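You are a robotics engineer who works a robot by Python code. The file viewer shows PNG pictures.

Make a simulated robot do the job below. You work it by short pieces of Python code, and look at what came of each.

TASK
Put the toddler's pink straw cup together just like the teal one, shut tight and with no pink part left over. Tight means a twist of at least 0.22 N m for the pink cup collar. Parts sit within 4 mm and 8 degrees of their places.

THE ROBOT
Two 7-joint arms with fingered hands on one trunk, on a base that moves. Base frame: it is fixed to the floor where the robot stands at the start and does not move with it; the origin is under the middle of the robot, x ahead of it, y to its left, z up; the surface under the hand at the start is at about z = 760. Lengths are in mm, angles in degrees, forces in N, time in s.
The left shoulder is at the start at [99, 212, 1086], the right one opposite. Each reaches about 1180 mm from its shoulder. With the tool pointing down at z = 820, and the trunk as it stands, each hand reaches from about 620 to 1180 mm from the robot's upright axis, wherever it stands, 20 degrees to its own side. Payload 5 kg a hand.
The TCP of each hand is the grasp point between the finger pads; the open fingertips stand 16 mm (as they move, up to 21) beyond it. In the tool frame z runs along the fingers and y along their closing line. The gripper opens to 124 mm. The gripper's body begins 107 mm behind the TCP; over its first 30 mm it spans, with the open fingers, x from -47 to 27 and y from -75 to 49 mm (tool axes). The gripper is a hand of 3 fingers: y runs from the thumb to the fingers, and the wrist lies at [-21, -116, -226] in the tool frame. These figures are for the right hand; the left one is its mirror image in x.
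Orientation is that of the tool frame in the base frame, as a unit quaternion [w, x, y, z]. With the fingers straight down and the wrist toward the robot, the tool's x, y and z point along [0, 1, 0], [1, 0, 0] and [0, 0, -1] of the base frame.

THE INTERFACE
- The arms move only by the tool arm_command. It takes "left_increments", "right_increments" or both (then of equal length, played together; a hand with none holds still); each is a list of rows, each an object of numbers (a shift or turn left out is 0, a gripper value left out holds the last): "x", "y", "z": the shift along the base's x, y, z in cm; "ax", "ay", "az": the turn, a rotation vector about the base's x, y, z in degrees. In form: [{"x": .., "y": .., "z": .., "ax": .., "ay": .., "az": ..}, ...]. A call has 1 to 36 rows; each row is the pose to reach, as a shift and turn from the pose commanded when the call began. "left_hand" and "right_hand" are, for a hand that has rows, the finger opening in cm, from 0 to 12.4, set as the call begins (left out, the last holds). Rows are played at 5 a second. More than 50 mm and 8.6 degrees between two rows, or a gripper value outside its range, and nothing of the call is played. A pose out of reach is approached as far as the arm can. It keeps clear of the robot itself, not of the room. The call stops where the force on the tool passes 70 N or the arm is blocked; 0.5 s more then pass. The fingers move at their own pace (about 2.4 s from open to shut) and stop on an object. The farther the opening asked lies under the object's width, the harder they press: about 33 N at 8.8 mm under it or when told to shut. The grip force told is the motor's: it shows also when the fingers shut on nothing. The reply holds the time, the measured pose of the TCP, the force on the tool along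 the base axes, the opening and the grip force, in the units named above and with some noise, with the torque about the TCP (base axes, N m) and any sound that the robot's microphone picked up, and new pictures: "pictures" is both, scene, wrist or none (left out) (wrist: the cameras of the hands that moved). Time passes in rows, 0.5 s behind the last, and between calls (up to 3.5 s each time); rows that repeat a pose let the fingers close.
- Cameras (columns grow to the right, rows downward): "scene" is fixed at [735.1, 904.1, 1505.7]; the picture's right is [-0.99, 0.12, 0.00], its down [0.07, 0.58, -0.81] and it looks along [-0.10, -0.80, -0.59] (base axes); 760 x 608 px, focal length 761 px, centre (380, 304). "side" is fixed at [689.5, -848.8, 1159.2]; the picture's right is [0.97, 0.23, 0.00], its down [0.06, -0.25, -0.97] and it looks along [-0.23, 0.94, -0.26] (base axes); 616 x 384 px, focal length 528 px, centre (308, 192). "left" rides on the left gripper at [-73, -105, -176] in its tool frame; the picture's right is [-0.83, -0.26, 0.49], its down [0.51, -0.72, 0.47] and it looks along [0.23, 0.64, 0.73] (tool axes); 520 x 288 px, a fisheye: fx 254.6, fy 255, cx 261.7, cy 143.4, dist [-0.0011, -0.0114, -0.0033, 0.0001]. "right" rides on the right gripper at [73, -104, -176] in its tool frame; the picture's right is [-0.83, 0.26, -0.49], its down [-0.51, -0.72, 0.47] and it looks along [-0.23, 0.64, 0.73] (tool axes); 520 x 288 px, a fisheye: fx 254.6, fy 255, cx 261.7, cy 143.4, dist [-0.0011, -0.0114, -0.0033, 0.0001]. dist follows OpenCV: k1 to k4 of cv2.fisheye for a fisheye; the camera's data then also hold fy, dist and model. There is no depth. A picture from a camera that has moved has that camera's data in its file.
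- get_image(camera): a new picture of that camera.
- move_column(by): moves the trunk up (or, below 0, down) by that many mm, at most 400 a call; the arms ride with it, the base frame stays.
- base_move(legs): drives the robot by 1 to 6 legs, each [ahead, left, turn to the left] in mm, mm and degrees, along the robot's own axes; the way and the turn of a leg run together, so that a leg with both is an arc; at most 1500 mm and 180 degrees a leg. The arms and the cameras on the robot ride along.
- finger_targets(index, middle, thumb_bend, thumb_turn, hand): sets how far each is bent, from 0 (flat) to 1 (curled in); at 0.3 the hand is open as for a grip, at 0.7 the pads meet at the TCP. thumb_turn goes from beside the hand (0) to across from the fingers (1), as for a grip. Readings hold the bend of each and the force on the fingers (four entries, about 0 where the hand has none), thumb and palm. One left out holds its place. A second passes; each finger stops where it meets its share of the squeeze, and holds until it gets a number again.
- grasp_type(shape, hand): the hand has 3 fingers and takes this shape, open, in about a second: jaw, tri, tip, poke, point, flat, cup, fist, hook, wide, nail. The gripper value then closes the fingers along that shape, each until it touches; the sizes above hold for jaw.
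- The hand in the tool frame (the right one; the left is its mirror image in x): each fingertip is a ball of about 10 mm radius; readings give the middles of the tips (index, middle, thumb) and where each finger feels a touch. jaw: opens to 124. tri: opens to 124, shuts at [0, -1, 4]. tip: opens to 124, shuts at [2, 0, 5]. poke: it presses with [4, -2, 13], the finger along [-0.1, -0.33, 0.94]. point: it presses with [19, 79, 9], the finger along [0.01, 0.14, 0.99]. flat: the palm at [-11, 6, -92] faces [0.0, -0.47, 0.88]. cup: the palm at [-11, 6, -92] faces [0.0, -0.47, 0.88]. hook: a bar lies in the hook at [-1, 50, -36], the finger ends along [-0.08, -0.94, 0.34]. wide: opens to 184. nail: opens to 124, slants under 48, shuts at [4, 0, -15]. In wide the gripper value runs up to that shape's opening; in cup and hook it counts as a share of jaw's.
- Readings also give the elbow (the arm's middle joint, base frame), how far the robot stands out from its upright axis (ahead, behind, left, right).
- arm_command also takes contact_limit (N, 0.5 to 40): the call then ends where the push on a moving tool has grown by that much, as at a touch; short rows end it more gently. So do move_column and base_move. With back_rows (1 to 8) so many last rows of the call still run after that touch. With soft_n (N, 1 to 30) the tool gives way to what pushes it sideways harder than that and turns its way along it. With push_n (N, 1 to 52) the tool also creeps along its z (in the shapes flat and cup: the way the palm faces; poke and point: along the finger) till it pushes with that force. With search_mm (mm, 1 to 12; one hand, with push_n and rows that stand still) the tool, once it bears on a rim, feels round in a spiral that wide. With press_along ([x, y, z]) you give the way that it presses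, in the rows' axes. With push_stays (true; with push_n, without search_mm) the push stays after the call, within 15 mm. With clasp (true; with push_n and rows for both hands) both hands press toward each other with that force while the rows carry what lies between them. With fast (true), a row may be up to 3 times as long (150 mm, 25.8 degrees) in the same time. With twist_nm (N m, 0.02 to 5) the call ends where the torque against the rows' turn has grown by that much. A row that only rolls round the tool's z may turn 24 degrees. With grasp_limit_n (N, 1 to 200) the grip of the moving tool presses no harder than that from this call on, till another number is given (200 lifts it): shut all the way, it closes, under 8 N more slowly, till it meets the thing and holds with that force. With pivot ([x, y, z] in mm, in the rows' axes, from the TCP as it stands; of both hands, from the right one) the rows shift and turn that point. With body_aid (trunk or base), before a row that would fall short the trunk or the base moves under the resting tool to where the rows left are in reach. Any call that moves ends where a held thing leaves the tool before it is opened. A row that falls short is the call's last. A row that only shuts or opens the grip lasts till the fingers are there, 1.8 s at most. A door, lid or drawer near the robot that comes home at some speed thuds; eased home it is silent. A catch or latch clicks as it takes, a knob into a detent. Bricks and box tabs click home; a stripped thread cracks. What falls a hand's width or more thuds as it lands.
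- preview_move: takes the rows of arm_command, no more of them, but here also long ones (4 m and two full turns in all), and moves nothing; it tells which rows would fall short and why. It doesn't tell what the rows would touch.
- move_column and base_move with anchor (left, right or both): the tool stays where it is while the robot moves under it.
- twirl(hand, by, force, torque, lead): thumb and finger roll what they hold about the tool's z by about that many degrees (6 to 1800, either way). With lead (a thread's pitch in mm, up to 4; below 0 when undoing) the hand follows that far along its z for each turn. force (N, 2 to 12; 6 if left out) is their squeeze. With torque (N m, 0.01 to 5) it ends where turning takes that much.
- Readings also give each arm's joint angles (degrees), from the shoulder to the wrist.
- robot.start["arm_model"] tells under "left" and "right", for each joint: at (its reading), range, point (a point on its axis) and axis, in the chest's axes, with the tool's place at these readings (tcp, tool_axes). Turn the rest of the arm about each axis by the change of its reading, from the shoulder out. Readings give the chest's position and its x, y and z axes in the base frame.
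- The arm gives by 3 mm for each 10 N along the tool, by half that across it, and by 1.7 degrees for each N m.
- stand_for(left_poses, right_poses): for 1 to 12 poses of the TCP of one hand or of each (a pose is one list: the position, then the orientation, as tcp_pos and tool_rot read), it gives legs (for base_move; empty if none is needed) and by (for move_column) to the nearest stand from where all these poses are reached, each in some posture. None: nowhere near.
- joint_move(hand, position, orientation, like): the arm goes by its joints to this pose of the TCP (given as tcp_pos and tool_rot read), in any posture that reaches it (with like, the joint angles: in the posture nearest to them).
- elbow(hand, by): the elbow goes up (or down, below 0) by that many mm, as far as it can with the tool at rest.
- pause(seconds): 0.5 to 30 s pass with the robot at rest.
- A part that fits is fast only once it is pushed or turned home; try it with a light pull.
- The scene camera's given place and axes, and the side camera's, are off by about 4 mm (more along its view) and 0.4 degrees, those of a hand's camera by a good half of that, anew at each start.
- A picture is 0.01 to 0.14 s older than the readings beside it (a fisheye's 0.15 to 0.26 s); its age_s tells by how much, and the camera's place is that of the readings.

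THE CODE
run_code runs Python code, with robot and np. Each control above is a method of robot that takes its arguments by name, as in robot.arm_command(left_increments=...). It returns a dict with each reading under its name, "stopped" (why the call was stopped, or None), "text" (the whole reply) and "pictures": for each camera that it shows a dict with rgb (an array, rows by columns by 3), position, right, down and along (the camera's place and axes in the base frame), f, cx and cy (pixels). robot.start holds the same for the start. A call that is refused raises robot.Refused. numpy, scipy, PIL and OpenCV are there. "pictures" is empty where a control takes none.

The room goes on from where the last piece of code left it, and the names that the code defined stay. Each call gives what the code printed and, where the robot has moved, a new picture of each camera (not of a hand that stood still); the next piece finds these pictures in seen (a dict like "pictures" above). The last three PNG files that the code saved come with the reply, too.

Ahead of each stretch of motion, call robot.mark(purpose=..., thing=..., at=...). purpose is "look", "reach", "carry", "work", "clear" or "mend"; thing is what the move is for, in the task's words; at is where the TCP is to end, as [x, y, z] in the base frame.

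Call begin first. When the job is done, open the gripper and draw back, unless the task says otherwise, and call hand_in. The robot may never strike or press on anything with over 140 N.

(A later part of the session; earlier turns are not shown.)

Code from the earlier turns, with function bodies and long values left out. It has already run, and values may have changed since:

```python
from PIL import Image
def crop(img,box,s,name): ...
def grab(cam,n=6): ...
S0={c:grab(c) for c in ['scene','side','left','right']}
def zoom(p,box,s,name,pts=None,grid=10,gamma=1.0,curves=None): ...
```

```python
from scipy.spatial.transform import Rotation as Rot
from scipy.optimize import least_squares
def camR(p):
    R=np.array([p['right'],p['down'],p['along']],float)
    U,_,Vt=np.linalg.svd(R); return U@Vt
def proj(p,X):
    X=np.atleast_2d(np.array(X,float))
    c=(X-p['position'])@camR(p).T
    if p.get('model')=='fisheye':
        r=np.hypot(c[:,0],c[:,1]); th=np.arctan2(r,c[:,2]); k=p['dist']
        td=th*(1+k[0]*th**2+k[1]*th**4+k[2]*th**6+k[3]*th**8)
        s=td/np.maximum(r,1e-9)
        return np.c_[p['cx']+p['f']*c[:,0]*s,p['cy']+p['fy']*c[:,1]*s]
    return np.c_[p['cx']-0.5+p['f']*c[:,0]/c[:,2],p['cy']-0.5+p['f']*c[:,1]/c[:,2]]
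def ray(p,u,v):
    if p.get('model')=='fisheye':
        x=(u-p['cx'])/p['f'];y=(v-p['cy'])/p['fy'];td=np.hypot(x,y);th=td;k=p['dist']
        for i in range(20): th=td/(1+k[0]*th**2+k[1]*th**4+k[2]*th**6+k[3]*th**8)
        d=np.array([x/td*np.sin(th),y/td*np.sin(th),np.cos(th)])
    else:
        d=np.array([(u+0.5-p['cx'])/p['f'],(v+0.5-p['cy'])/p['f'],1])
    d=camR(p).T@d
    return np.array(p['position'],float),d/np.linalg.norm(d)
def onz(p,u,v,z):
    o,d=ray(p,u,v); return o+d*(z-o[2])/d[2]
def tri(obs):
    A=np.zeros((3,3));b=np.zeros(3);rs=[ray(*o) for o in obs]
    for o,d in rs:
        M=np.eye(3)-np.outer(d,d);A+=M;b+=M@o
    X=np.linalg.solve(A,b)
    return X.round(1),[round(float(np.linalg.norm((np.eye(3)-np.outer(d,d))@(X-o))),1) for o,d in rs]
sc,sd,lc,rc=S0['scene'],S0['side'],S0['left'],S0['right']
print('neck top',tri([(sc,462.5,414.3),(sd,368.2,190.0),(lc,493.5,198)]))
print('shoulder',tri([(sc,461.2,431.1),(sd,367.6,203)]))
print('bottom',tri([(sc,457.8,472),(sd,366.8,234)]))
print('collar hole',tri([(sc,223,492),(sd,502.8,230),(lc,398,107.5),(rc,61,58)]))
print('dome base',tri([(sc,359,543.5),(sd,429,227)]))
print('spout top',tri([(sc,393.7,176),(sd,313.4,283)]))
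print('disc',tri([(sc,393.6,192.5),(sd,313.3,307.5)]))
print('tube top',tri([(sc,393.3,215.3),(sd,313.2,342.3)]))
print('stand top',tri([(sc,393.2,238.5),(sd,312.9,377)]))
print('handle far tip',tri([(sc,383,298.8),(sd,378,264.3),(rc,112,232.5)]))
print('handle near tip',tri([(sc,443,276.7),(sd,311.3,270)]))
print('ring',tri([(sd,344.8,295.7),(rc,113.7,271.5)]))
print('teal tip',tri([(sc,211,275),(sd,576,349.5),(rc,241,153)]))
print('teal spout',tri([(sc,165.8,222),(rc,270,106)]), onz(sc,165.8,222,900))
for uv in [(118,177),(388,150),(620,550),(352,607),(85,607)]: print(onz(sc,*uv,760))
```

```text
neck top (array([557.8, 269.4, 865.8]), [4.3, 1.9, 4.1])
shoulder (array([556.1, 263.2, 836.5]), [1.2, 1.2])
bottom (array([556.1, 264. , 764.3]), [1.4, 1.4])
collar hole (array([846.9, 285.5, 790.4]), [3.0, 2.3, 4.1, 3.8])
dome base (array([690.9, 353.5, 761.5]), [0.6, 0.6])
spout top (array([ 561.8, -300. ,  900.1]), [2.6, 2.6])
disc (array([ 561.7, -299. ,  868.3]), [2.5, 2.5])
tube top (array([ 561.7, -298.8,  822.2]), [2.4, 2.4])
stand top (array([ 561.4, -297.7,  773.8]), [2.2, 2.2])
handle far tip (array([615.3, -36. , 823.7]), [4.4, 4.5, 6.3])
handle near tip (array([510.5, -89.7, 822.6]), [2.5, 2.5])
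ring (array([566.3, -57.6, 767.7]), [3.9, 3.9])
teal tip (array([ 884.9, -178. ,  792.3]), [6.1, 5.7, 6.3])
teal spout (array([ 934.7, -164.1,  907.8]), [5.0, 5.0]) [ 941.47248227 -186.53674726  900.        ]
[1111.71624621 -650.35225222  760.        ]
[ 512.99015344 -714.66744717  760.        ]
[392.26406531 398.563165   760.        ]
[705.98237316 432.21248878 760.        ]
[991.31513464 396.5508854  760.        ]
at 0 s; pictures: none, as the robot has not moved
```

```python
from scipy.ndimage import map_coordinates, gaussian_filter
from scipy.spatial import ConvexHull
def corr(p,c):
    # c: 6 (dpos in camera axes mm, rotvec deg in camera axes)
    R=camR(p); q=dict(p)
    q['position']=np.array(p['position'],float)+R.T@c[:3]
    R2=Rot.from_rotvec(np.radians(c[3:6])).as_matrix()@R
    q['right'],q['down'],q['along']=R2
    return q
TH=np.linspace(0,2*np.pi,120,endpoint=False)
def circ(x,y,z,r,th=TH): return np.c_[x+r*np.cos(th),y+r*np.sin(th),np.full(len(th),z)]
def hull2(uv):
    h=ConvexHull(uv); return uv[h.vertices]
def sdist(poly,pts):
    # signed distance to convex ccw polygon
    a=poly;b=np.roll(poly,-1,0);e=b-a;L=np.linalg.norm(e,axis=1);ok=L>1e-9
    n=np.c_[e[ok,1],-e[ok,0]]/L[ok,None]
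    return ((pts[:,None,:]-a[ok][None])*n[None]).sum(2).max(1)
def resample(poly,step=1.5):
    P=np.vstack([poly,poly[:1]]);s=np.r_[0,np.cumsum(np.linalg.norm(np.diff(P,axis=0),axis=1))]
    t=np.arange(0,s[-1],step);f=lambda t:np.c_[np.interp(t%s[-1],s,P[:,0]),np.interp(t%s[-1],s,P[:,1])]
    q=f(t);e=f(t+0.7)-f(t-0.7);e/=np.linalg.norm(e,axis=1)[:,None]
    return q,np.c_[e[:,1],-e[:,0]]
def feat(img,kind):
    f=img.astype(float)
    if kind=='pink': return (f[...,0]-f[...,1])/(f[...,0]+f[...,1]+20)*255
    if kind=='G': return -f[...,1]
    if kind=='teal': return -f[...,0]
    if kind=='lum': return f.mean(2)
def edges(img,poly,kind='G',sign=1,w=3,minq=3,step=1.5):
    F=feat(img,kind);q,n=resample(poly,step);t=np.arange(-w,w+0.01,0.25);out=[]
    for a,b in zip(q,n):
        pts=a+t[:,None]*b
        if pts[:,0].min()<1 or pts[:,1].min()<1 or pts[:,0].max()>img.shape[1]-2 or pts[:,1].max()>img.shape[0]-2: continue
        tt=np.array([-b[1],b[0]])
        v=np.mean([map_coordinates(F,[(pts+k*tt)[:,1],(pts+k*tt)[:,0]],order=1) for k in(-0.7,0,0.7)],0)
        g=-np.gradient(gaussian_filter(v,2.0),0.25)
        g=g*sign if sign else np.abs(g)
        i=g.argmax()
        if i==0 or i==len(t)-1 or g[i]<minq: continue
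        d=(g[i-1]-g[i+1])/(2*(g[i-1]-2*g[i]+g[i+1]))
        out.append(a+(t[i]+d*0.25)*b)
    return np.array(out).reshape(-1,2)
M=dict(zt=760,cupx=556,cupy=265,cup_rb=31,cup_rs=33.5,cup_hs=76,cup_rn=28,cup_ht=103,
 colx=847,coly=286,col_R=34.5,col_H=28,col_rl=28.5,col_hl=34,col_rh=12,
 domx=691,domy=353,dom_R=32,dom_h0=14,dom_H=44,
 rinx=565,riny=-58,rin_ro=36,rin_ri=29,rin_t=7,
 stx=562,sty=-299,st_R=44,st_t=9,dis_r=27,dis_z=107,dis_t=3,disx=562,disy=-299,
 tex=937,tey=-170)
def dome(x,y,z,R,h0,H):
    return np.vstack([circ(x,y,z,R)]+[circ(x,y,z+h0+(H-h0)*np.sin(a),R*np.cos(a)) for a in np.linspace(0,1.5,14)])
def shape(name,m):
    z=m['zt']
    if name=='cupbody': return np.vstack([circ(m['cupx'],m['cupy'],z,m['cup_rb']),circ(m['cupx'],m['cupy'],z+m['cup_hs'],m['cup_rs'])])
    if name=='cupneck': return np.vstack([circ(m['cupx'],m['cupy'],z+m['cup_ht'],m['cup_rn']),circ(m['cupx'],m['cupy'],z+m['cup_hs'],m['cup_rn'])])
    if name=='cuptop': return circ(m['cupx'],m['cupy'],z+m['cup_ht'],m['cup_rn'])
    if name=='cupsh': return circ(m['cupx'],m['cupy'],z+m['cup_hs'],m['cup_rs'])
    if name=='collar': return np.vstack([circ(m['colx'],m['coly'],z,m['col_R']),circ(m['colx'],m['coly'],z+m['col_H'],m['col_R']),circ(m['colx'],m['coly'],z+m['col_hl'],m['col_rl'])])
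    if name=='collip': return circ(m['colx'],m['coly'],z+m['col_hl'],m['col_rl'])
    if name=='colhole': return circ(m['colx'],m['coly'],z+m['col_H'],m['col_rh'])
    if name=='dome': return dome(m['domx'],m['domy'],z,m['dom_R'],m['dom_h0'],m['dom_H'])
    if name=='ring': return np.vstack([circ(m['rinx'],m['riny'],z,m['rin_ro']),circ(m['rinx'],m['riny'],z+m['rin_t'],m['rin_ro'])])
    if name=='ringin': return circ(m['rinx'],m['riny'],z+m['rin_t'],m['rin_ri'])
    if name=='disc': return np.vstack([circ(m['disx'],m['disy'],z+m['dis_z'],m['dis_r']),circ(m['disx'],m['disy'],z+m['dis_z']-m['dis_t'],m['dis_r'])])
    if name=='stand': return np.vstack([circ(m['stx'],m['sty'],z,m['st_R']),circ(m['stx'],m['sty'],z+m['st_t'],m['st_R'])])
CC={k:np.zeros(6) for k in ['scene','side','left','right']}
def sil(p,cam,name,m=None,cc=None): return hull2(proj(corr(p,(cc or CC)[cam]),shape(name,m or M)))
# coarse bundle adjustment on hand-picked points first
obsP={'neck':[('scene',462.5,414.3),('side',368.2,190.0),('left',493.5,198)],
'sh':[('scene',461.2,431.1),('side',367.6,203)],
'hole':[('scene',223,492),('side',502.8,230),('left',398,107.5),('right',61,58)],
'dome':[('scene',359,543.5),('side',429,227)],
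'spt':[('scene',393.7,176),('side',313.4,283)],'disc':[('scene',393.6,192.5),('side',313.3,307.5)],
'tube':[('scene',393.3,215.3),('side',313.2,342.3)],
'hf':[('scene',383,298.8),('side',378,264.3),('right',112,232.5)],'hn':[('scene',443,276.7),('side',311.3,270)],
'ring':[('side',344.8,295.7),('right',113.7,271.5)],'tt':[('scene',211,275),('side',576,349.5),('right',241,153)]}
names=list(obsP);cams=list(CC)
X0=np.array([tri([(S0[c],u,v) for c,u,v in obsP[n]])[0] for n in names])
SIG={'scene':np.array([3,3,5,.3,.3,.3]),'side':np.array([3,3,5,.3,.3,.3]),'left':np.array([1.7,1.7,2.5,.25,.25,.25]),'right':np.array([1.7,1.7,2.5,.25,.25,.25])}
def res(x):
    r=[];X=x[24:].reshape(-1,3)
    cs={c:corr(S0[c],x[6*i:6*i+6]) for i,c in enumerate(cams)}
    for i,c in enumerate(cams): r+=list(x[6*i:6*i+6]/SIG[c])
    for n,Xn in zip(names,X):
        for c,u,v in obsP[n]: r+=list((proj(cs[c],Xn)[0]-[u,v])/0.5)
    r.append((X[names.index('dome'),2]-760)/1.5)
    return np.array(r)
s=least_squares(res,np.r_[np.zeros(24),X0.ravel()])
np.set_printoptions(precision=2,suppress=True,linewidth=150)
for i,c in enumerate(cams): CC[c]=s.x[6*i:6*i+6]; print(c,CC[c])
for n,Xn in zip(names,s.x[24:].reshape(-1,3)): print(n,Xn)
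print(s.fun[24:]*0.5)
```

```text
scene [-2.29  0.88  2.65  0.49  0.1  -0.03]
side [ 3.17 -0.79  2.78  0.09 -0.07  0.12]
left [-0.25 -0.15  0.22 -0.01  0.07  0.03]
right [ 0.55  1.11 -4.05  0.12  0.04  0.01]
neck [561.04 272.02 862.76]
sh [560.59 270.94 833.41]
hole [849.54 289.6  787.49]
dome [695.25 361.05 759.23]
spt [ 565.63 -286.88  893.7 ]
disc [ 565.56 -286.36  861.65]
tube [ 565.71 -286.69  815.23]
hf [617.18 -31.69 817.78]
hn [514.81 -79.25 817.35]
ring [566.3  -56.97 767.51]
tt [ 888.6  -175.55  786.44]
[ 0.03  0.01  0.05  0.    0.03 -0.02 -0.02  0.01 -0.04 -0.02  0.   -0.18  0.17  0.41 -0.09  0.   -0.49 -0.18 -0.13 -0.02 -0.23 -0.2   0.12 -0.05
  0.08  0.03  0.12 -0.05  0.08  0.03  0.06 -0.02  0.04  0.02 -0.03 -0.13  0.25  0.1  -0.22  0.19 -0.09  0.04 -0.09 -0.04 -0.25 -0.01  0.1  -0.25
 -0.1   0.5  -0.01 -0.29  0.54  0.34 -0.26]
at 0 s; pictures: none, as the robot has not moved
```

```python
M.update(cupx=560.7,cupy=271,cup_hs=73.5,cup_ht=102.5,colx=849.5,coly=289.6,domx=695.2,domy=361,rinx=566.3,riny=-57,stx=565.7,sty=-286.7,disx=565.6,disy=-286.5,dis_z=102)
# observation specs: (picture, cam, shape, kind, sign, mask fn)
def notin(p,cam,name,marg=1.5):
    return lambda e: sdist(sil(p,cam,name),e)>marg
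specs=[(sc,'scene','cupbody','G',1,lambda e:e[:,1]>424),(sc,'scene','cupneck','G',1,lambda e:e[:,1]<416),
(sc,'scene','collar','pink',1,None),(sc,'scene','dome','G',1,None),(sc,'scene','disc','pink',1,lambda e:np.abs(e[:,0]-393.6)>6),
(sc,'scene','colhole','lum',-1,lambda e:e[:,1]>492),
(sd,'side','cupbody','pink',1,lambda e:e[:,1]>218),(sd,'side','cupbody','lum',1,lambda e:(e[:,1]>203)&(e[:,1]<213)),(sd,'side','cupneck','lum',1,lambda e:(e[:,1]<197)&(e[:,0]<376)),
(sd,'side','collar','pink',1,None),(sd,'side','dome','G',1,lambda e:e[:,1]>219),
(sd,'side','disc','G',1,lambda e:(np.abs(e[:,0]-313)>10)&~((e[:,0]>320)&(e[:,1]<310))),
(sd,'side','ring','G',1,lambda e:~((e[:,0]<338)&(e[:,1]>295))&~((e[:,0]>362)&(e[:,1]<300))),(sd,'side','ringin','G',-1,lambda e:(e[:,1]>297)&(e[:,0]>333)),
(rc,'right','ring','G',1,lambda e:(np.abs(e[:,0]-113)>5)),(rc,'right','collar','G',1,None),
(lc,'left','collar','G',1,None),(lc,'left','dome','G',1,None),(lc,'left','cupbody','G',1,lambda e:(e[:,0]-e[:,1])<272),(lc,'left','cupneck','G',1,lambda e:(e[:,0]-e[:,1])>300)]
def extract(specs,w=3):
    O=[]
    for p,cam,nm,kind,sg,mk in specs:
        e=edges(p['rgb'],sil(p,cam,nm),kind,sg,w=w)
        if mk is not None and len(e): e=e[mk(e)]
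        if len(e)>2: O.append((p,cam,nm,e))
    return O
def fit(O,free,cams,extra=None,sig=0.35,prior={}):
    global M,CC
    def unpack(x):
        m=dict(M);m.update(zip(free,x[:len(free)]));cc=dict(CC)
        for i,c in enumerate(cams): cc[c]=x[len(free)+6*i:len(free)+6*i+6]
        return m,cc
    def f(x):
        m,cc=unpack(x);r=[]
        for p,cam,nm,e in O:
            d=sdist(sil(p,cam,nm,m,cc),e)
            d=d/np.sqrt(1+(d/0.6)**2)**0.7
            r.append(d/sig/np.sqrt(max(1,len(e)/10)))
        for c in cams: r.append(cc[c]/SIG[c])
        for k,(v,s_) in prior.items(): r.append([(m[k]-v)/s_])
        if extra: r.append(extra(m,cc))
        return np.concatenate(r)
    x0=np.r_[[M[k] for k in free],np.concatenate([CC[c] for c in cams]) if cams else []]
    s=least_squares(f,x0,diff_step=None,max_nfev=40)
    M,CC=unpack(s.x)
    try:
        sdv=np.sqrt(np.diag(np.linalg.inv(s.jac.T@s.jac)))
    except Exception: sdv=np.zeros(len(x0))
    return {k:(round(float(M[k]),1),round(float(e),1)) for k,e in zip(free,sdv)}
free=[k for k in M if k not in('tex','tey','stx','sty','st_R','st_t')]
prior={'zt':(760,1.5),'dis_t':(3,1),'col_hl':(34,3),'col_rl':(28.5,2),'dom_h0':(14,8),'rin_t':(7,2)}
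for it in range(3):
    O=extract(specs,w=3 if it<2 else 2)
    out=fit(O,free,cams,prior=prior)
print(out);print(CC)
for p,cam,nm,e in O: print(cam,nm,len(e),np.round(np.median(sdist(sil(p,cam,nm),e)),2),np.round(np.std(sdist(sil(p,cam,nm),e)),2))
def ov(p,cam,nms): return [resample(sil(p,cam,n),1.0)[0] for n in nms]
zoom(sc,(180,385,500,575),4,'a.png',curves=ov(sc,'scene',['cupbody','cuptop','cupsh','collar','collip','colhole','dome']))
zoom(sd,(280,175,530,330),5,'b.png',curves=ov(sd,'side',['cupbody','cuptop','cupsh','collar','collip','dome','ring','ringin','disc']))
```

```text
{'zt': (760.0, 1.3), 'cupx': (559.7, 1.6), 'cupy': (270.4, 1.9), 'cup_rb': (27.2, 0.3), 'cup_rs': (33.7, 0.2), 'cup_hs': (72.8, 1.7), 'cup_rn': (26.9, 0.3), 'cup_ht': (102.9, 0.6), 'colx': (849.1, 1.8), 'coly': (288.4, 1.9), 'col_R': (32.3, 0.2), 'col_H': (26.8, 0.7), 'col_rl': (27.6, 1.8), 'col_hl': (29.8, 1.0), 'col_rh': (11.5, 0.3), 'domx': (694.0, 1.7), 'domy': (358.6, 1.9), 'dom_R': (30.4, 0.2), 'dom_h0': (12.6, 2.4), 'dom_H': (40.5, 2.2), 'rinx': (566.0, 1.6), 'riny': (-57.0, 1.6), 'rin_ro': (36.9, 0.3), 'rin_ri': (26.9, 0.6), 'rin_t': (5.0, 0.5), 'dis_r': (25.9, 0.3), 'dis_z': (102.9, 1.2), 'dis_t': (3.2, 0.5), 'disx': (565.4, 1.7), 'disy': (-291.4, 2.6)}
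{'scene': array([-0.94,  2.96,  2.17,  0.29,  0.16,  0.07]), 'side': array([ 1.95,  1.66,  0.59,  0.02, -0.06,  0.27]), 'left': array([-0.55, -1.18, -0.46, -0.03,  0.02,  0.01]), 'right': array([-0.1 ,  1.22, -3.13,  0.17,  0.16, -0.04])}
scene cupbody 107 0.08 0.48
scene cupneck 42 0.04 0.14
scene collar 123 0.17 0.43
scene dome 117 0.1 0.2
scene disc 34 -0.05 0.19
scene colhole 19 0.05 0.2
side cupbody 40 -0.61 0.32
side cupbody 14 0.16 0.18
side cupneck 19 0.21 0.25
side collar 64 -0.25 0.21
side dome 31 0.27 0.35
side disc 35 0.06 0.24
side ring 51 -0.11 0.32
side ringin 21 -0.02 0.36
right ring 59 0.05 0.24
right collar 60 -0.02 0.3
left collar 62 0.01 0.24
left dome 65 -0.22 0.13
left cupbody 36 -0.08 0.3
left cupneck 27 -0.1 0.23
at 0 s; pictures: a.png, b.png
```

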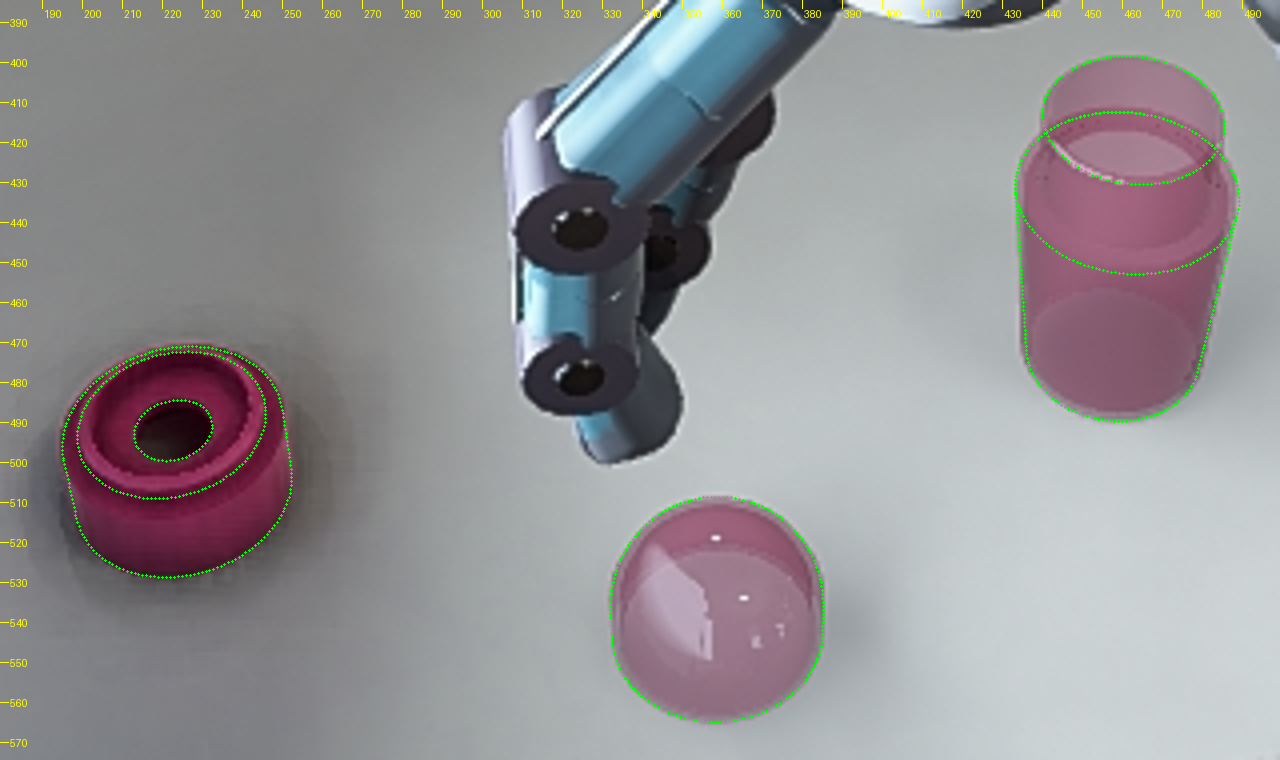

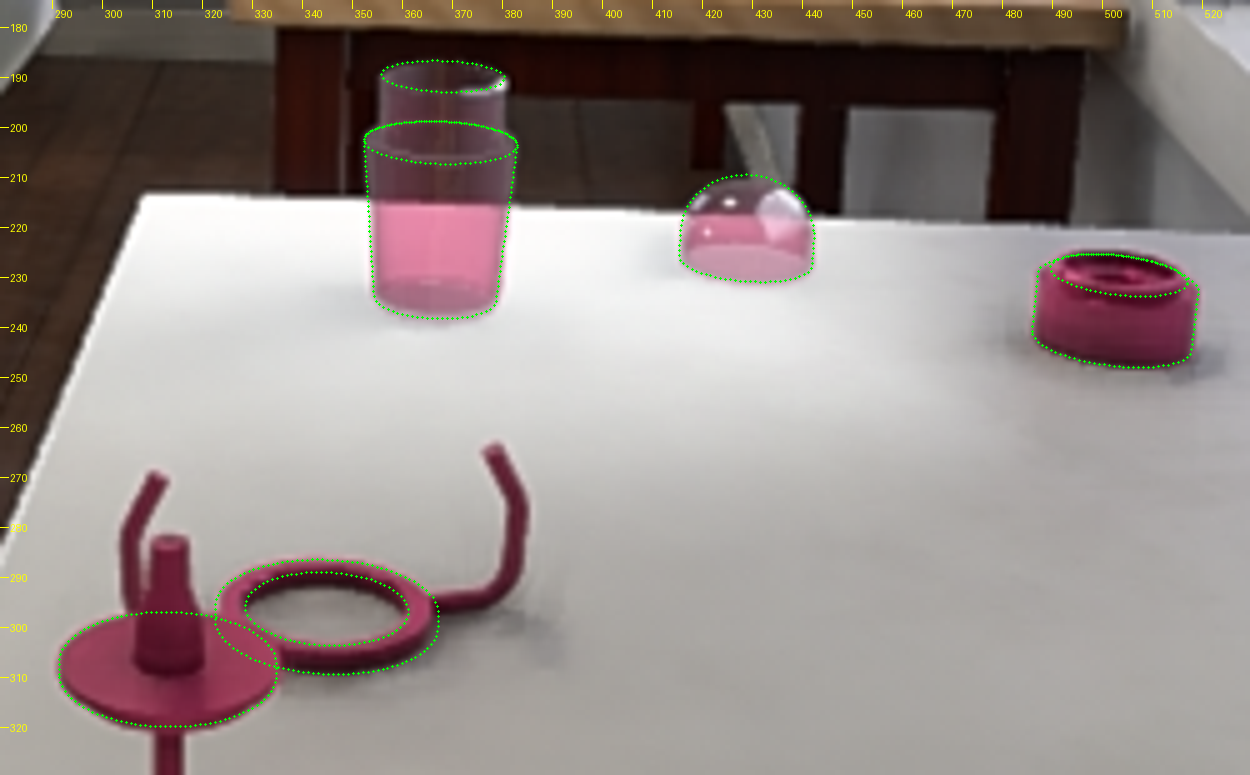

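```python
csd=corr(sd,CC['side']);csc=corr(sc,CC['scene']);crc=corr(rc,CC['right']);clc=corr(lc,CC['left'])
hf=tri([(csc,383,298.8),(csd,378,264.3),(crc,112,232.5)]);hn=tri([(csc,443,276.7),(csd,311.3,270)])
print(hf,hn)
d=hf[0]-hn[0];yaw=np.arctan2(d[1],d[0]);print(np.degrees(yaw),(hf[0]+hn[0])/2,np.linalg.norm(d))
print('yaw from right cam',[np.degrees(np.arctan2(*(onz(crc,u,v,763.5)-[M['rinx'],M['riny'],0])[[1,0]])) for u,v in[(113.3,249),(113,240)]])
def onplane(p,u,v,P0,n):
    o,dd=ray(p,u,v);return o+dd*((P0-o)@n)/(dd@n)
e=np.array([np.cos(yaw),np.sin(yaw),0]);n=np.array([-e[1],e[0],0]);C=np.array([M['rinx'],M['riny'],760])
for X,Y in [(775,366),(850,358),(880,342),(897,315),(903,290),(909,215),(868,118),(293,370),(288,320),(286,262),(334,162)]:
    q=onplane(csd,X/8+270-.5,Y/8+250-.5,C,n)-C;print(round(q@e,1),round(q[2],1))
print('table edge');E=[onz(csc,*uv,760) for uv in [(388,150),(440,240),(462,274),(560,447),(620,550),(500,577),(352,607),(85,607),(118,177)]]
for q in E: print(q)
print([onz(csd,*uv,760) for uv in [(308,214),(241,383),(556,221)]])
print('teal',tri([(csc,165.8,222),(crc,270,106)]))
for uv in[(313.4,283),(313.3,292),(313.2,342.3),(312.9,377)]: print(onplane(csd,*uv,np.array([565.4,-290,0]),np.array([0,1,0.])))
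Image.fromarray(sc['rgb']).resize((1520,1216),Image.BICUBIC).point(lambda v:int(255*(v/255)**0.7)).save('a.png')
Image.fromarray(sd['rgb']).resize((1232,768),Image.BICUBIC).point(lambda v:int(255*(v/255)**0.7)).save('b.png')
import inspect
print([m for m in dir(robot) if not m.startswith('_')])
```

```text
(array([616.7, -32.4, 818.1]), [1.2, 1.4, 1.4]) (array([514.4, -83.3, 817.3]), [0.5, 0.5])
26.452926507073137 [565.55 -57.85 817.7 ] 114.2660929584976
yaw from right cam [np.float64(27.612386985894716), np.float64(27.759839993726242)]
37.6 2.6
54.1 2.7
60.6 5.7
64.2 11.5
65.3 17.1
65.8 34.0
55.9 56.6
-65.7 12.5
-66.8 23.7
-67.3 36.5
-57.5 57.3
table edge
[ 523.18 -686.33  760.  ]
[ 477.95 -286.5   760.  ]
[ 460.81 -170.44  760.  ]
[417.49 243.45 760.  ]
[398.68 405.48 760.  ]
[543.58 423.07 760.  ]
[709.51 439.42 760.  ]
[992.73 404.76 760.  ]
[1112.82 -623.47  760.  ]
[array([397.38, 384.28, 760.  ]), array([ 480.  , -314.25,  760.  ]), array([994.18, 479.21, 760.  ])]
teal (array([ 941.2, -166. ,  897.3]), [3.8, 3.8])
[ 565.19 -290.    892.91]
[ 565.16 -290.    881.34]
[ 565.55 -290.    814.69]
[ 565.54 -290.    766.49]
['Refused', 'start']
at 0 s; pictures: a.png, b.png
```

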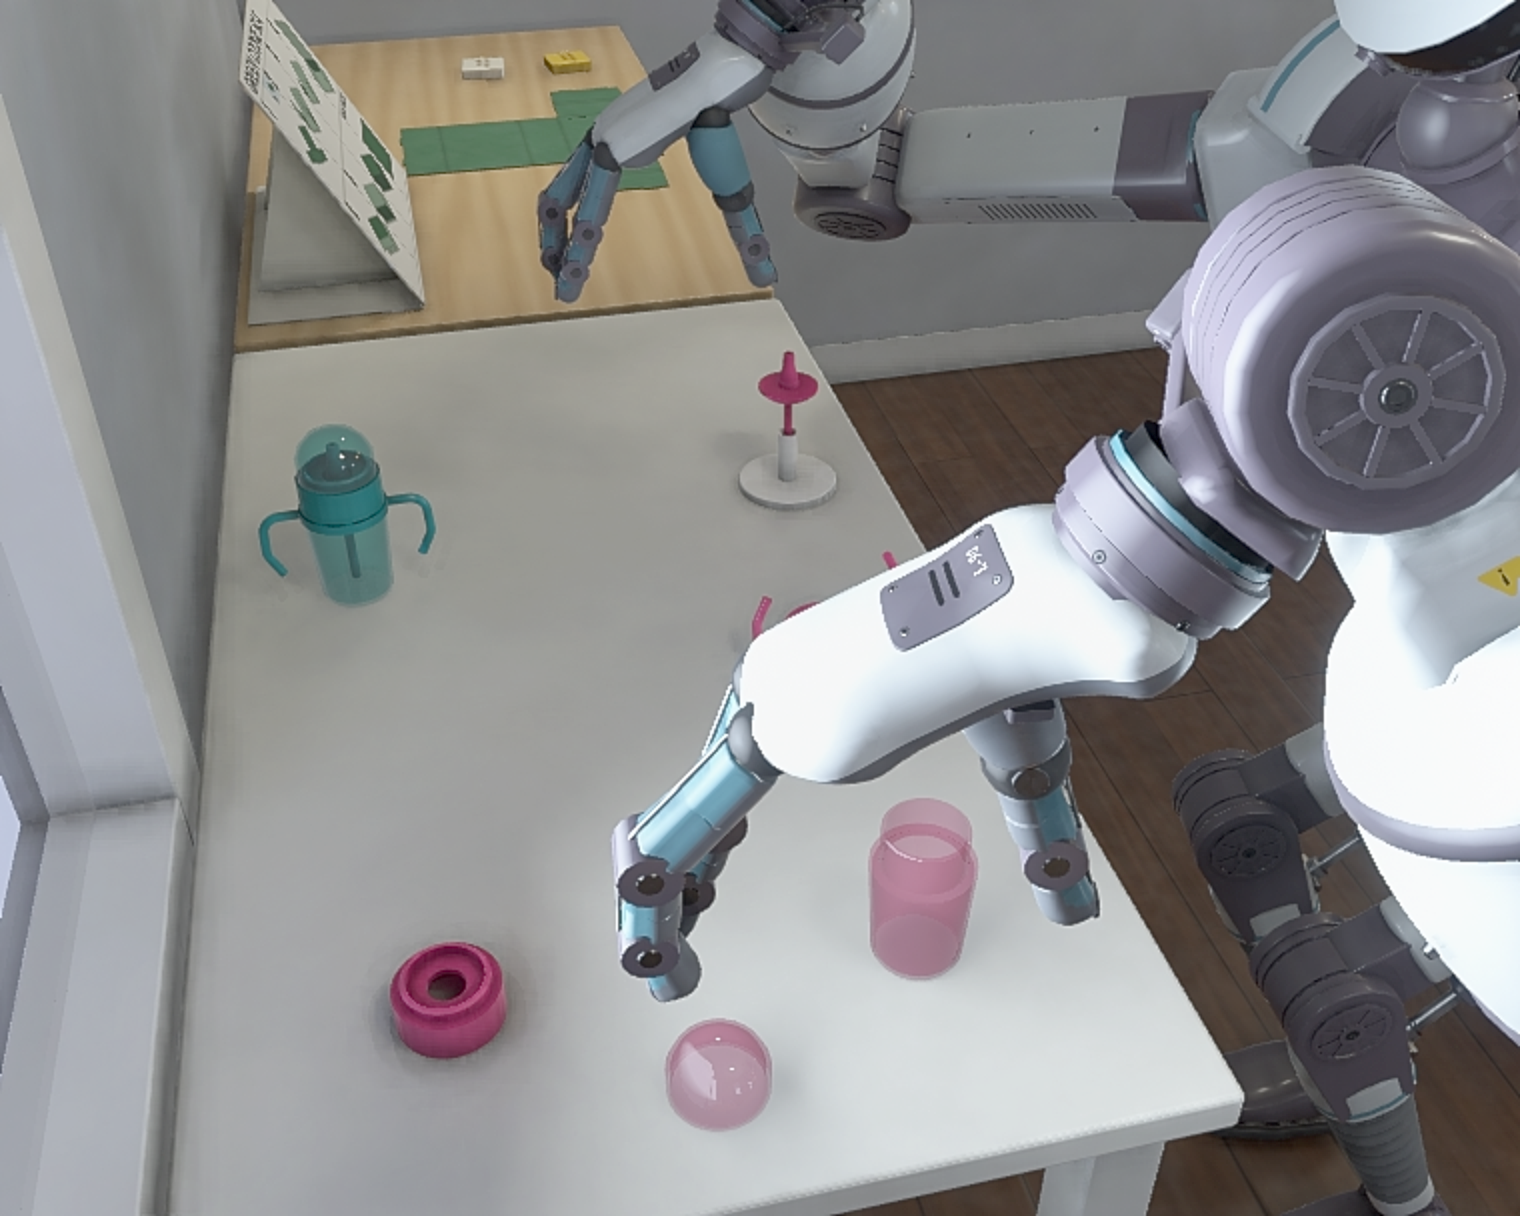

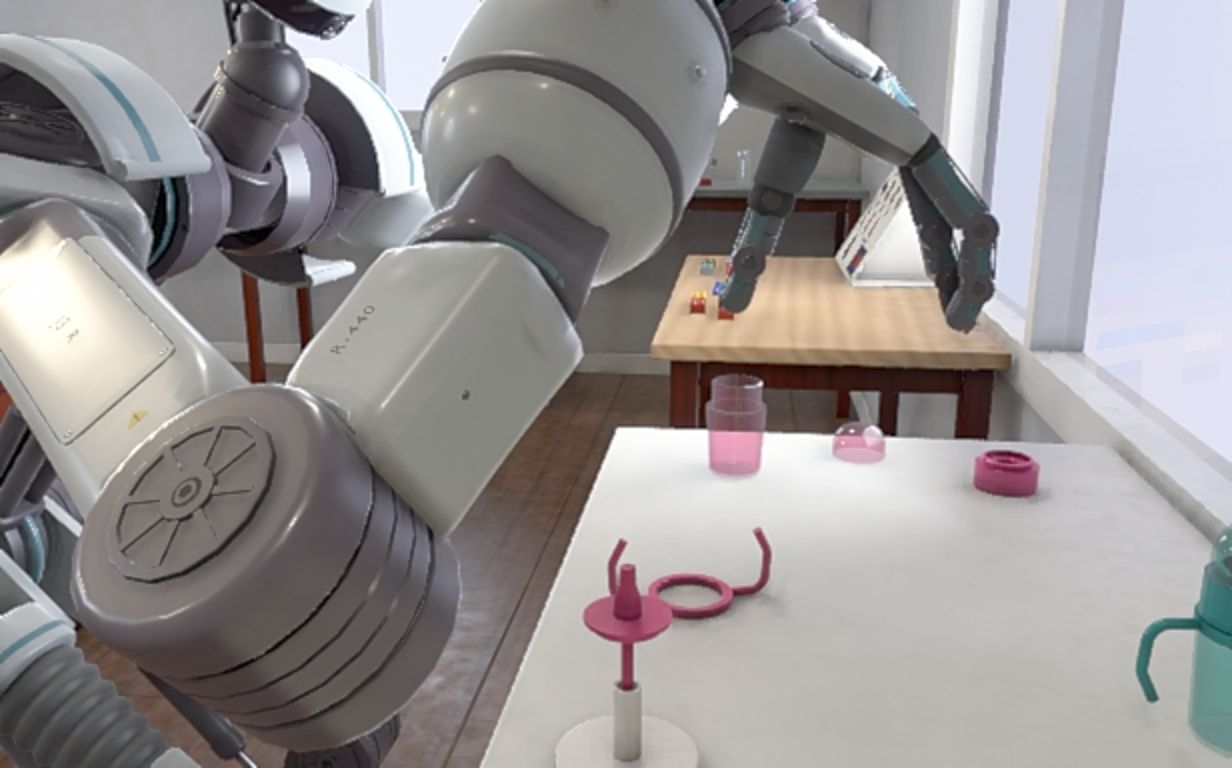

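```python
AM=robot.start['arm_model']
def q2R(q): return Rot.from_quat([q[1],q[2],q[3],q[0]]).as_matrix()
def R2q(R):
    q=Rot.from_matrix(R).as_quat(); return [float(q[3]),float(q[0]),float(q[1]),float(q[2])]
def rv(v): return Rot.from_rotvec(np.radians(v)).as_matrix()
def Rz(a): return rv([0,0,a])
def fk(hand,q,chest):
    m=AM[hand];R=np.eye(3);t=np.zeros(3);pts=[]
    for i in range(7):
        a=np.array(m['axis'][i]);a=a/np.linalg.norm(a);p=np.array(m['point'][i])
        pts.append(R@p+t)
        Ri=rv(a*(q[i]-m['at'][i]));t=R@(p-Ri@p)+t;R=R@Ri
    cp,cR=chest
    T=np.array(m['tool_axes']).T
    return cR@(R@np.array(m['tcp'])+t)+cp,cR@R@T,[cR@p+cp for p in pts]
def chest_of(r): return np.array(r['chest position']),np.array(r['chest axes']).T
CH0=chest_of(robot.start)
print(fk('left',robot.start['left_joint angles'],CH0)[:2])
def ik(hand,pos,R,q0,chest,wq=0.02,elbow_z=None):
    lo,hi=np.array(AM[hand]['range']).T;q0=np.clip(q0,lo+0.5,hi-0.5)
    def f(q):
        p,Rr,pts=fk(hand,q,chest)
        return np.r_[(p-pos),Rot.from_matrix(Rr@R.T).as_rotvec()*200,(q-q0)*wq,np.maximum(0,q-(hi-10))*0.1,np.maximum(0,lo+10-q)*0.1]
    s=least_squares(f,q0,bounds=(lo,hi),max_nfev=60)
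    return s.x,np.linalg.norm(s.fun[:6])
RD=np.array([[0,1,0],[1,0,0],[0,0,-1.]]).T
def Rdown(yaw): return Rz(yaw)@RD
def Rside(yaw,xup,pitch=0):
    z=np.array([np.cos(np.radians(yaw))*np.cos(np.radians(pitch)),np.sin(np.radians(yaw))*np.cos(np.radians(pitch)),-np.sin(np.radians(pitch))])
    y=np.array([np.sin(np.radians(yaw)),-np.cos(np.radians(yaw)),0])*(1 if xup else -1)
    return np.c_[np.cross(y,z),y,z]
def dirv(a): return np.array([np.cos(np.radians(a)),np.sin(np.radians(a)),0])
def pose(p,R): return [float(v) for v in p]+R2q(R)
RY=27.0
ringC=np.array([M['rinx'],M['riny'],760.]);cupC=np.array([M['cupx'],M['cupy'],760.])
A=ringC-66*dirv(RY)+[0,0,40]
PY=-15
B=cupC-66*dirv(PY)+[0,0,41]
Lp=[pose(A-50*dirv(RY),Rside(RY,1)),pose(A,Rside(RY,1)),pose(A+[0,0,130],Rside(RY,1)),pose(B+[0,0,110],Rside(PY,0)),pose(B,Rside(PY,0)),pose(cupC+[0,0,41],Rside(PY,0))]
Rp=[pose([565,-290,888],Rdown(0)),pose([565,-290,990],Rdown(0)),pose([560,270,1000],Rdown(20)),pose([849,288,781],Rdown(20)),pose([694,358,777],Rdown(20)),pose([560,270,862],Rdown(90)),pose([560,270,862],Rdown(0)),pose([560,270,862],Rdown(-60))]
print(robot.stand_for(left_poses=Lp))
print(robot.stand_for(right_poses=Rp))
print(robot.stand_for(left_poses=Lp,right_poses=Rp))
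```

```text
(array([ 650.2 ,  536.94, 1093.72]), array([[ 0.,  1., -0.],
       [ 1., -0.,  0.],
       [ 0., -0., -1.]]))
{'stopped': None, 'text': 'legs: []\nby: 200.0', 'legs': [], 'by': 200.0, 'pictures': {}}
{'stopped': None, 'text': 'legs: [[0.0, 75.0, 0.0]]\nby: 0.0', 'legs': [[0.0, 75.0, 0.0]], 'by': 0.0, 'pictures': {}}
{'stopped': None, 'text': 'legs: [[75.0, 75.0, 0.0]]\nby: 200.0', 'legs': [[75.0, 75.0, 0.0]], 'by': 200.0, 'pictures': {}}
at 0 s; pictures: scene, side
```

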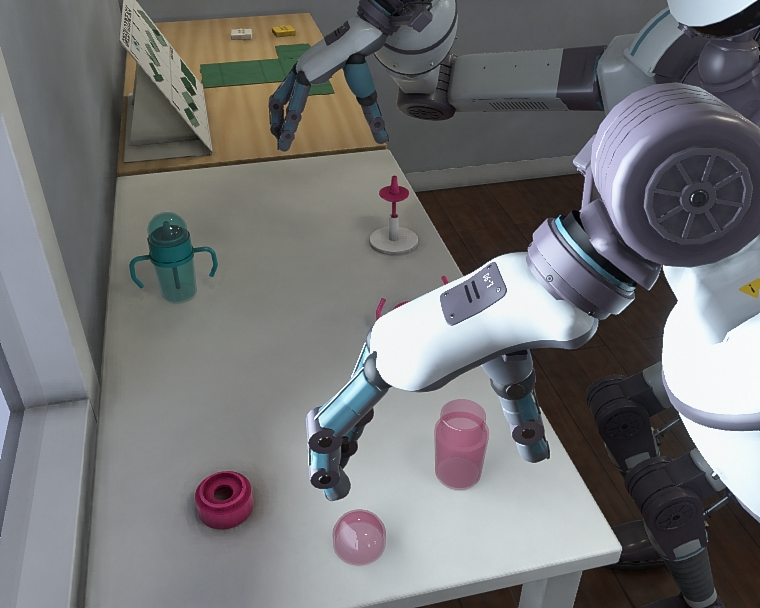

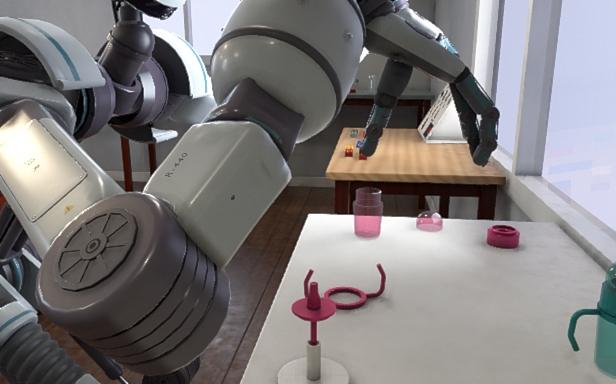

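```python
def chest_at(dx,dy,dz=0,dh=0,tilt=None):
    cp,cR=CH0
    if tilt is not None: cR=rv([0,tilt,0])
    return Rz(dh)@(cp+[5.2,0,dz])+[dx,dy,0],Rz(dh)@cR
from scipy.spatial.transform import Slerp
def interp(p0,R0,p1,R1,n):
    w=Rot.from_matrix(R1@R0.T).as_rotvec()
    return [(p0+(p1-p0)*k/n,Rot.from_rotvec(w*k/n).as_matrix()@R0) for k in range(1,n+1)]
def follow(hand,way,q0,chest,show=True,n=4):
    q=np.array(q0,float);p,R,_=fk(hand,q,chest);worst=0
    for nm,p1,R1 in way:
        e=0
        for pp,RR in interp(p,R,np.array(p1,float),R1,n):
            q,err=ik(hand,pp,RR,q,chest);e=max(e,err)
        p,R=np.array(p1,float),R1;worst=max(worst,e)
        pts=fk(hand,q,chest)[2]
        if show: print('  %-8s'%nm,np.round(q).astype(int),'err %.0f'%e,'elb',np.round(pts[3]).astype(int),'wr',np.round(pts[5]).astype(int))
    return q,worst
def rollmid(Ra,Rb,sgn):
    # halfway of the flip, through palm down
    w=Rot.from_matrix(Rb@Ra.T).as_rotvec();a=np.linalg.norm(w);u=w/a
    c=[Rot.from_rotvec(u*a/2).as_matrix()@Ra,Rot.from_rotvec(u*(a-2*np.pi)/2).as_matrix()@Ra]
    return max(c,key=lambda R:sgn*R[2,1])
Ra=Rside(RY,1);Rb=Rside(PY,0)
wayL=[('pre',A-50*dirv(RY)+[0,0,40],Ra),('A',A,Ra),('up',A+[0,0,130],Ra),('mid',(A+B)/2+[0,0,170],rollmid(Ra,Rb,1)),('overB',B+[0,0,110],Rb),('B',B,Rb),('hold',cupC+[0,0,41],Rb)]
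wayR=[('straw',[565,-290,888],Rdown(0)),('sup',[565,-290,990],Rdown(0)),('overcup',[560,270,1000],Rdown(40)),('collar',[849,288,781],Rdown(40)),('c90',[560,270,862],Rdown(110)),('c0',[560,270,862],Rdown(20)),('c-60',[560,270,862],Rdown(-70)),('c0',[560,270,962],Rdown(20)),('dome',[694,358,777],Rdown(30))]
for b in [(-150,100),(-250,130)]:
    ch=chest_at(*b);print(b)
    follow('left',wayL,robot.start['left_joint angles'],ch)
    follow('right',wayR,robot.start['right_joint angles'],ch)
```

```text
(-150, 100)
  pre      [  95    4  -97  117  -34 -104   -7] err 12 elb [360 307 831] wr [ 209 -109  861]
  A        [ 94   8 -98 114 -34 -97  -2] err 0 elb [357 345 829] wr [254 -86 821]
  up       [ 101    7  -89  121  -25 -102  -11] err 0 elb [388 331 884] wr [254 -86 951]
  mid      [ 79  28 -70 139 -53 -94  62] err 0 elb [263 504 773] wr [249  95 943]
  overB    [ 48  39 -42 143 -47 -88 153] err 0 elb [ 60 594 713] wr [248 234 890]
  B        [ 36  36 -39 133 -58 -77 163] err 0 elb [-19 574 685] wr [248 234 780]
  hold     [ 43  31 -39 126 -55 -74 161] err 0 elb [ 29 540 671] wr [312 217 780]
  straw    [ 83  71 -36 118  61 -78  39] err 0 elb [ 103 -556  986] wr [ 449 -311 1113]
  sup      [ 94  68 -33 116  66 -90  36] err 0 elb [ 139 -546 1004] wr [ 449 -311 1215]
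  overcup  [112  13 -56 104  58 -94  37] err 0 elb [ 417 -191  992] wr [ 485  179 1225]
  collar   [110  -2 -60  44  56 -61  -1] err 0 elb [415 -60 967] wr [ 774  197 1006]
  c90      [103  11 -56  86  90 -88 -43] err 0 elb [ 398 -176  918] wr [ 620  169 1087]
  c0       [  97   10  -58  108   34 -101   50] err 0 elb [ 378 -166  869] wr [ 459  210 1087]
  c-60     [ 142   -4 -108   85   92 -106  153] err 0 elb [ 414  -47 1204] wr [ 500  371 1087]
  c0       [ 149   17 -103  107   73  -66   76] err 0 elb [ 387 -221 1260] wr [ 459  210 1187]
  dome     [ 132    4 -109   77   68  -49   57] err 0 elb [ 432 -109 1121] wr [ 604  282 1002]
(-250, 130)
  pre      [103   2 -98 105 -25 -95   2] err 0 elb [291 326 890] wr [ 209 -109  861]
  A        [102   5 -99 101 -26 -89   6] err 0 elb [288 351 883] wr [254 -86 821]
  up       [109   6 -91 108 -17 -92  -2] err 0 elb [312 353 945] wr [254 -86 951]
  mid      [ 86  25 -70 125 -46 -88  69] err 0 elb [204 515 808] wr [249  95 943]
  overB    [ 56  31 -40 130 -44 -83 151] err 0 elb [ 26 566 698] wr [248 234 890]
  B        [ 49  31 -42 122 -53 -76 162] err 0 elb [-28 566 678] wr [248 234 780]
  hold     [ 55  26 -42 114 -51 -73 162] err 0 elb [ 19 533 678] wr [312 217 780]
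  straw    [ 88  60 -35 101  57 -80  28] err 0 elb [  76 -484  950] wr [ 449 -311 1113]
  sup      [ 98  58 -35  99  61 -90  26] err 0 elb [ 109 -475  984] wr [ 449 -311 1215]
  overcup  [112  12 -52  91  57 -90  24] err 0 elb [ 317 -157  990] wr [ 485  179 1225]
  collar   [118 -14 -53   9  64 -47 -24] err 29 elb [ 310   59 1040] wr [732 188 998]
  c90      [105   7 -51  67  87 -94 -56] err 0 elb [ 309 -110  938] wr [ 620  169 1087]
  c0       [ 96   9 -51  96  33 -94  38] err 0 elb [ 279 -130  869] wr [ 459  210 1087]
  c-60     [ 137   -2 -105   71   82 -108  139] err 0 elb [ 324  -28 1164] wr [ 500  371 1087]
  c0       [143  19 -99  94  73 -65  62] err 0 elb [ 300 -202 1214] wr [ 459  210 1187]
  dome     [ 126    2 -102   58   75  -48   36] err 0 elb [ 333  -61 1076] wr [ 604  282 1002]
at 0 s; pictures: none, as the robot has not moved
```

```python
from scipy.interpolate import PchipInterpolator
CMD={h:(np.array(robot.start[h+'_tcp_pos'],float),q2R(robot.start[h+'_tool_rot'])) for h in('left','right')}
LAST=robot.start
def rows_from(p0,R0,poses):
    out=[]
    for p,R in poses:
        d=(np.array(p)-p0)/10;w=np.degrees(Rot.from_matrix(R@R0.T).as_rotvec())
        out.append(dict(x=float(d[0]),y=float(d[1]),z=float(d[2]),ax=float(w[0]),ay=float(w[1]),az=float(w[2])))
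    return out
def path(p0,R0,way,step=40,astep=7.5,n=None,ease=True,blend=0.12):
    # smooth path through the way points, rows at most step mm / astep deg apart
    dense=[(np.array(p0,float),R0)]
    p,R=np.array(p0,float),R0
    for p1,R1 in way:
        p1=np.array(p1,float)
        L=max(np.linalg.norm(p1-p)/step,np.degrees(Rot.from_matrix(R1@R.T).magnitude())/astep)
        dense+=interp(p,R,p1,R1,max(1,int(np.ceil(L*20))));p,R=p1,R1
    Pp=np.array([d[0] for d in dense]);Q=Rot.from_matrix(np.array([d[1] for d in dense])).as_quat()
    for i in range(1,len(Q)):
        if Q[i]@Q[i-1]<0: Q[i]*=-1
    if len(way)>1 and blend:
        sg=min(20,blend*len(Pp)/2);pad=min(len(Pp)-1,int(4*sg)+1)
        def sm(Z):
            Z2=np.vstack([2*Z[0]-Z[pad:0:-1],Z,2*Z[-1]-Z[-2:-pad-2:-1]])
            return gaussian_filter(Z2,(sg,0))[pad:pad+len(Z)]
        Pp=sm(Pp);Q=sm(Q);Q/=np.linalg.norm(Q,axis=1)[:,None]
        Pp[-1]=p;qe=Rot.from_matrix(R).as_quat();Q[-1]=qe*np.sign(qe@Q[-1])
    Rs=Rot.from_quat(Q)
    ds=np.maximum(np.linalg.norm(np.diff(Pp,axis=0),axis=1)/step,np.degrees((Rs[1:]*Rs[:-1].inv()).magnitude())/astep)+1e-9
    s=np.r_[0,np.cumsum(ds)]
    if n is None: n=int(np.ceil(s[-1]))+(2 if ease else 0)
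    wts=np.ones(n)
    if ease and n>=3:
        wts[0]=0.5;wts[-1]=0.35
        if n>=5: wts[-2]=0.7
    t=np.cumsum(wts)/wts.sum()*s[-1]
    return [(np.array([np.interp(a,s,Pp[:,k]) for k in range(3)]),Rot.from_quat([np.interp(a,s,Q[:,k]) for k in range(4)]).as_matrix()) for a in t]
p0,R0=CMD['left']
ps=path(p0,R0,[(np.array([560,300,1080.]),Rside(27,1,55)),(A-50*dirv(RY)+[0,0,80],Ra),(A,Ra)])
print(len(ps))
r=robot.preview_move(left_increments=rows_from(p0,R0,ps));print(r)
for b in [(-100,100,150,0,24),(-60,100,200,0,18),(-150,120,100,0,28)]:
    ch=chest_at(b[0]-b[2]*0.25,*b[1:]);print(b)
    follow('left',wayL,robot.start['left_joint angles'],ch)
    follow('right',wayR,robot.start['right_joint angles'],ch)
```

```text
25
{'stopped': None, 'text': 'left hand would fall short: row 11, 12, 13, 14, 15, 16, 17, 18, 19, 20, 21, 22, 23, 24, 25 (row 11: joint 4 at its end (1 is at the shoulder); short by 10.0 mm and 1.0 degrees; another posture of the arm reaches the last pose; with body_aid the robot looks for a place from which the rows are in reach)\nleft fingertips at the last pose, as now bent (base frame): [[543.0, -150.0, 790.0], [544.0, -149.0, 815.0], [476.0, -23.0, 799.0]]', 'left hand would fall short': 'row 11, 12, 13, 14, 15, 16, 17, 18, 19, 20, 21, 22, 23, 24, 25 (row 11: joint 4 at its end (1 is at the shoulder); short by 10.0 mm and 1.0 degrees; another posture of the arm reaches the last pose; with body_aid the robot looks for a place from which the rows are in reach)', 'left fingertips at the last pose, as now bent (base frame)': [[543.0, -150.0, 790.0], [544.0, -149.0, 815.0], [476.0, -23.0, 799.0]], 'pictures': {}}
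(-100, 100, 150, 0, 24)
  pre      [  77    3 -109  105  -40 -101    7] err 38 elb [343 306 941] wr [ 209 -109  861]
  A        [  77    6 -110  100  -40  -96   13] err 0 elb [344 331 941] wr [254 -86 821]
  up       [  84    7 -103  113  -34 -100    3] err 0 elb [378 337 992] wr [254 -86 951]
  mid      [  69   32  -91  129  -63 -100   83] err 0 elb [266 538 939] wr [249  95 943]
  overB    [ 21  37 -41 130 -62 -76 169] err 0 elb [-26 578 840] wr [248 234 890]
  B        [  0  -4  -7 117 -89 -27 172] err 0 elb [-193  274  789] wr [248 234 780]
  hold     [  7 -11  -4 111 -90 -22 167] err 0 elb [-131  221  779] wr [312 217 780]
  straw    [ 59  73 -43 118  49 -63  45] err 0 elb [  83 -561 1119] wr [ 449 -311 1113]
  sup      [ 67  74 -39 120  58 -72  42] err 0 elb [  93 -565 1145] wr [ 449 -311 1215]
  overcup  [ 88  16 -62 109  47 -87  37] err 0 elb [ 395 -216 1046] wr [ 485  179 1225]
  collar   [ 89  -4 -62  38  54 -50  -4] err 0 elb [ 405  -43 1053] wr [ 774  197 1006]
  c90      [ 82  14 -63  85  85 -79 -49] err 0 elb [ 379 -194 1006] wr [ 620  169 1087]
  c0       [ 68  10 -58 107  19 -92  45] err 0 elb [ 312 -169  910] wr [ 459  210 1087]
  c-60     [  46  -23  -36   92  -49 -115   82] err 46 elb [159  95 850] wr [ 459  340 1064]
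  c0       [  55  -13  -32  110   -3 -107   14] err 13 elb [233  15 860] wr [ 459  210 1187]
  dome     [ 61 -13 -34  73   6 -73   9] err 0 elb [267  19 887] wr [ 604  282 1002]
(-60, 100, 200, 0, 18)
  pre      [  68    2 -113  102  -43 -103   11] err 60 elb [352 296 970] wr [ 209 -109  861]
  A        [  68    5 -114   96  -43  -97   17] err 0 elb [353 319 971] wr [254 -86 821]
  up       [  75    6 -108  111  -37 -102    6] err 0 elb [ 391  330 1019] wr [254 -86 951]
  mid      [  62   32  -99  126  -67 -104   88] err 0 elb [290 534 984] wr [249  95 943]
  overB    [  3  29 -33 126 -72 -64 172] err 0 elb [-86 524 869] wr [248 234 890]
  B        [ -9  -6  -5 115 -90 -24 172] err 18 elb [-191  260  853] wr [249 237 805]
  hold     [ -1  -5  -7 109 -90 -27 172] err 16 elb [-128  262  831] wr [312 219 797]
  straw    [ 51  76 -50 120  44 -56  51] err 0 elb [  95 -568 1182] wr [ 449 -311 1113]
  sup      [ 58  78 -45 123  54 -64  47] err 0 elb [  93 -575 1215] wr [ 449 -311 1215]
  overcup  [ 78  18 -66 112  43 -84  40] err 0 elb [ 407 -230 1073] wr [ 485  179 1225]
  collar   [ 79  -2 -66  42  53 -47   0] err 0 elb [ 421  -62 1074] wr [ 774  197 1006]
  c90      [ 75  16 -69  88  84 -73 -49] err 0 elb [ 395 -211 1044] wr [ 620  169 1087]
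  c0       [ 57  12 -60 108  15 -89  46] err 0 elb [ 309 -177  934] wr [ 459  210 1087]
  c-60     [  36  -23  -37   91  -50 -115   85] err 33 elb [156  95 889] wr [ 471  348 1072]
  c0       [  44  -10  -36  112   -4 -103   16] err 0 elb [224  -9 882] wr [ 459  210 1187]
  dome     [ 50 -13 -35  74   3 -70   9] err 0 elb [263  13 913] wr [ 604  282 1002]
(-150, 120, 100, 0, 28)
  pre      [  84    2 -104  105  -36  -99    4] err 14 elb [324 316 915] wr [ 209 -109  861]
  A        [  84    5 -105  101  -36  -93    9] err 0 elb [323 341 914] wr [254 -86 821]
  up       [ 91   6 -98 111 -29 -97   0] err 0 elb [355 345 967] wr [254 -86 951]
  mid      [ 73  29 -83 128 -58 -95  77] err 0 elb [242 534 885] wr [249  95 943]
  overB    [ 37  38 -47 131 -55 -83 165] err 0 elb [ 19 603 802] wr [248 234 890]
  B        [ 15  13 -23 119 -73 -50 164] err 0 elb [-146  428  724] wr [248 234 780]
  hold     [ 21   8 -21 113 -72 -47 161] err 0 elb [-92 385 712] wr [312 217 780]
  straw    [ 67  70 -38 113  55 -68  37] err 0 elb [  69 -532 1059] wr [ 449 -311 1113]
  sup      [ 75  69 -35 114  61 -78  35] err 0 elb [  89 -531 1082] wr [ 449 -311 1215]
  overcup  [ 95  16 -58 105  51 -88  32] err 0 elb [ 368 -197 1023] wr [ 485  179 1225]
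  collar   [ 98  -7 -57  28  57 -51 -13] err 0 elb [ 379    0 1047] wr [ 774  197 1006]
  c90      [ 89  13 -58  82  86 -85 -51] err 0 elb [ 352 -166  973] wr [ 620  169 1087]
  c0       [ 77  11 -55 105  24 -93  42] err 0 elb [ 301 -153  890] wr [ 459  210 1087]
  c-60     [ 121   -1 -106   82   79 -107  152] err 0 elb [ 407  -46 1205] wr [ 500  371 1087]
  c0       [ 133   19 -107  107   63  -62   79] err 0 elb [ 381 -212 1298] wr [ 459  210 1187]
  dome     [ 116    3 -112   71   63  -42   56] err 0 elb [ 409  -84 1159] wr [ 604  282 1002]
at 0 s; pictures: scene, side
```

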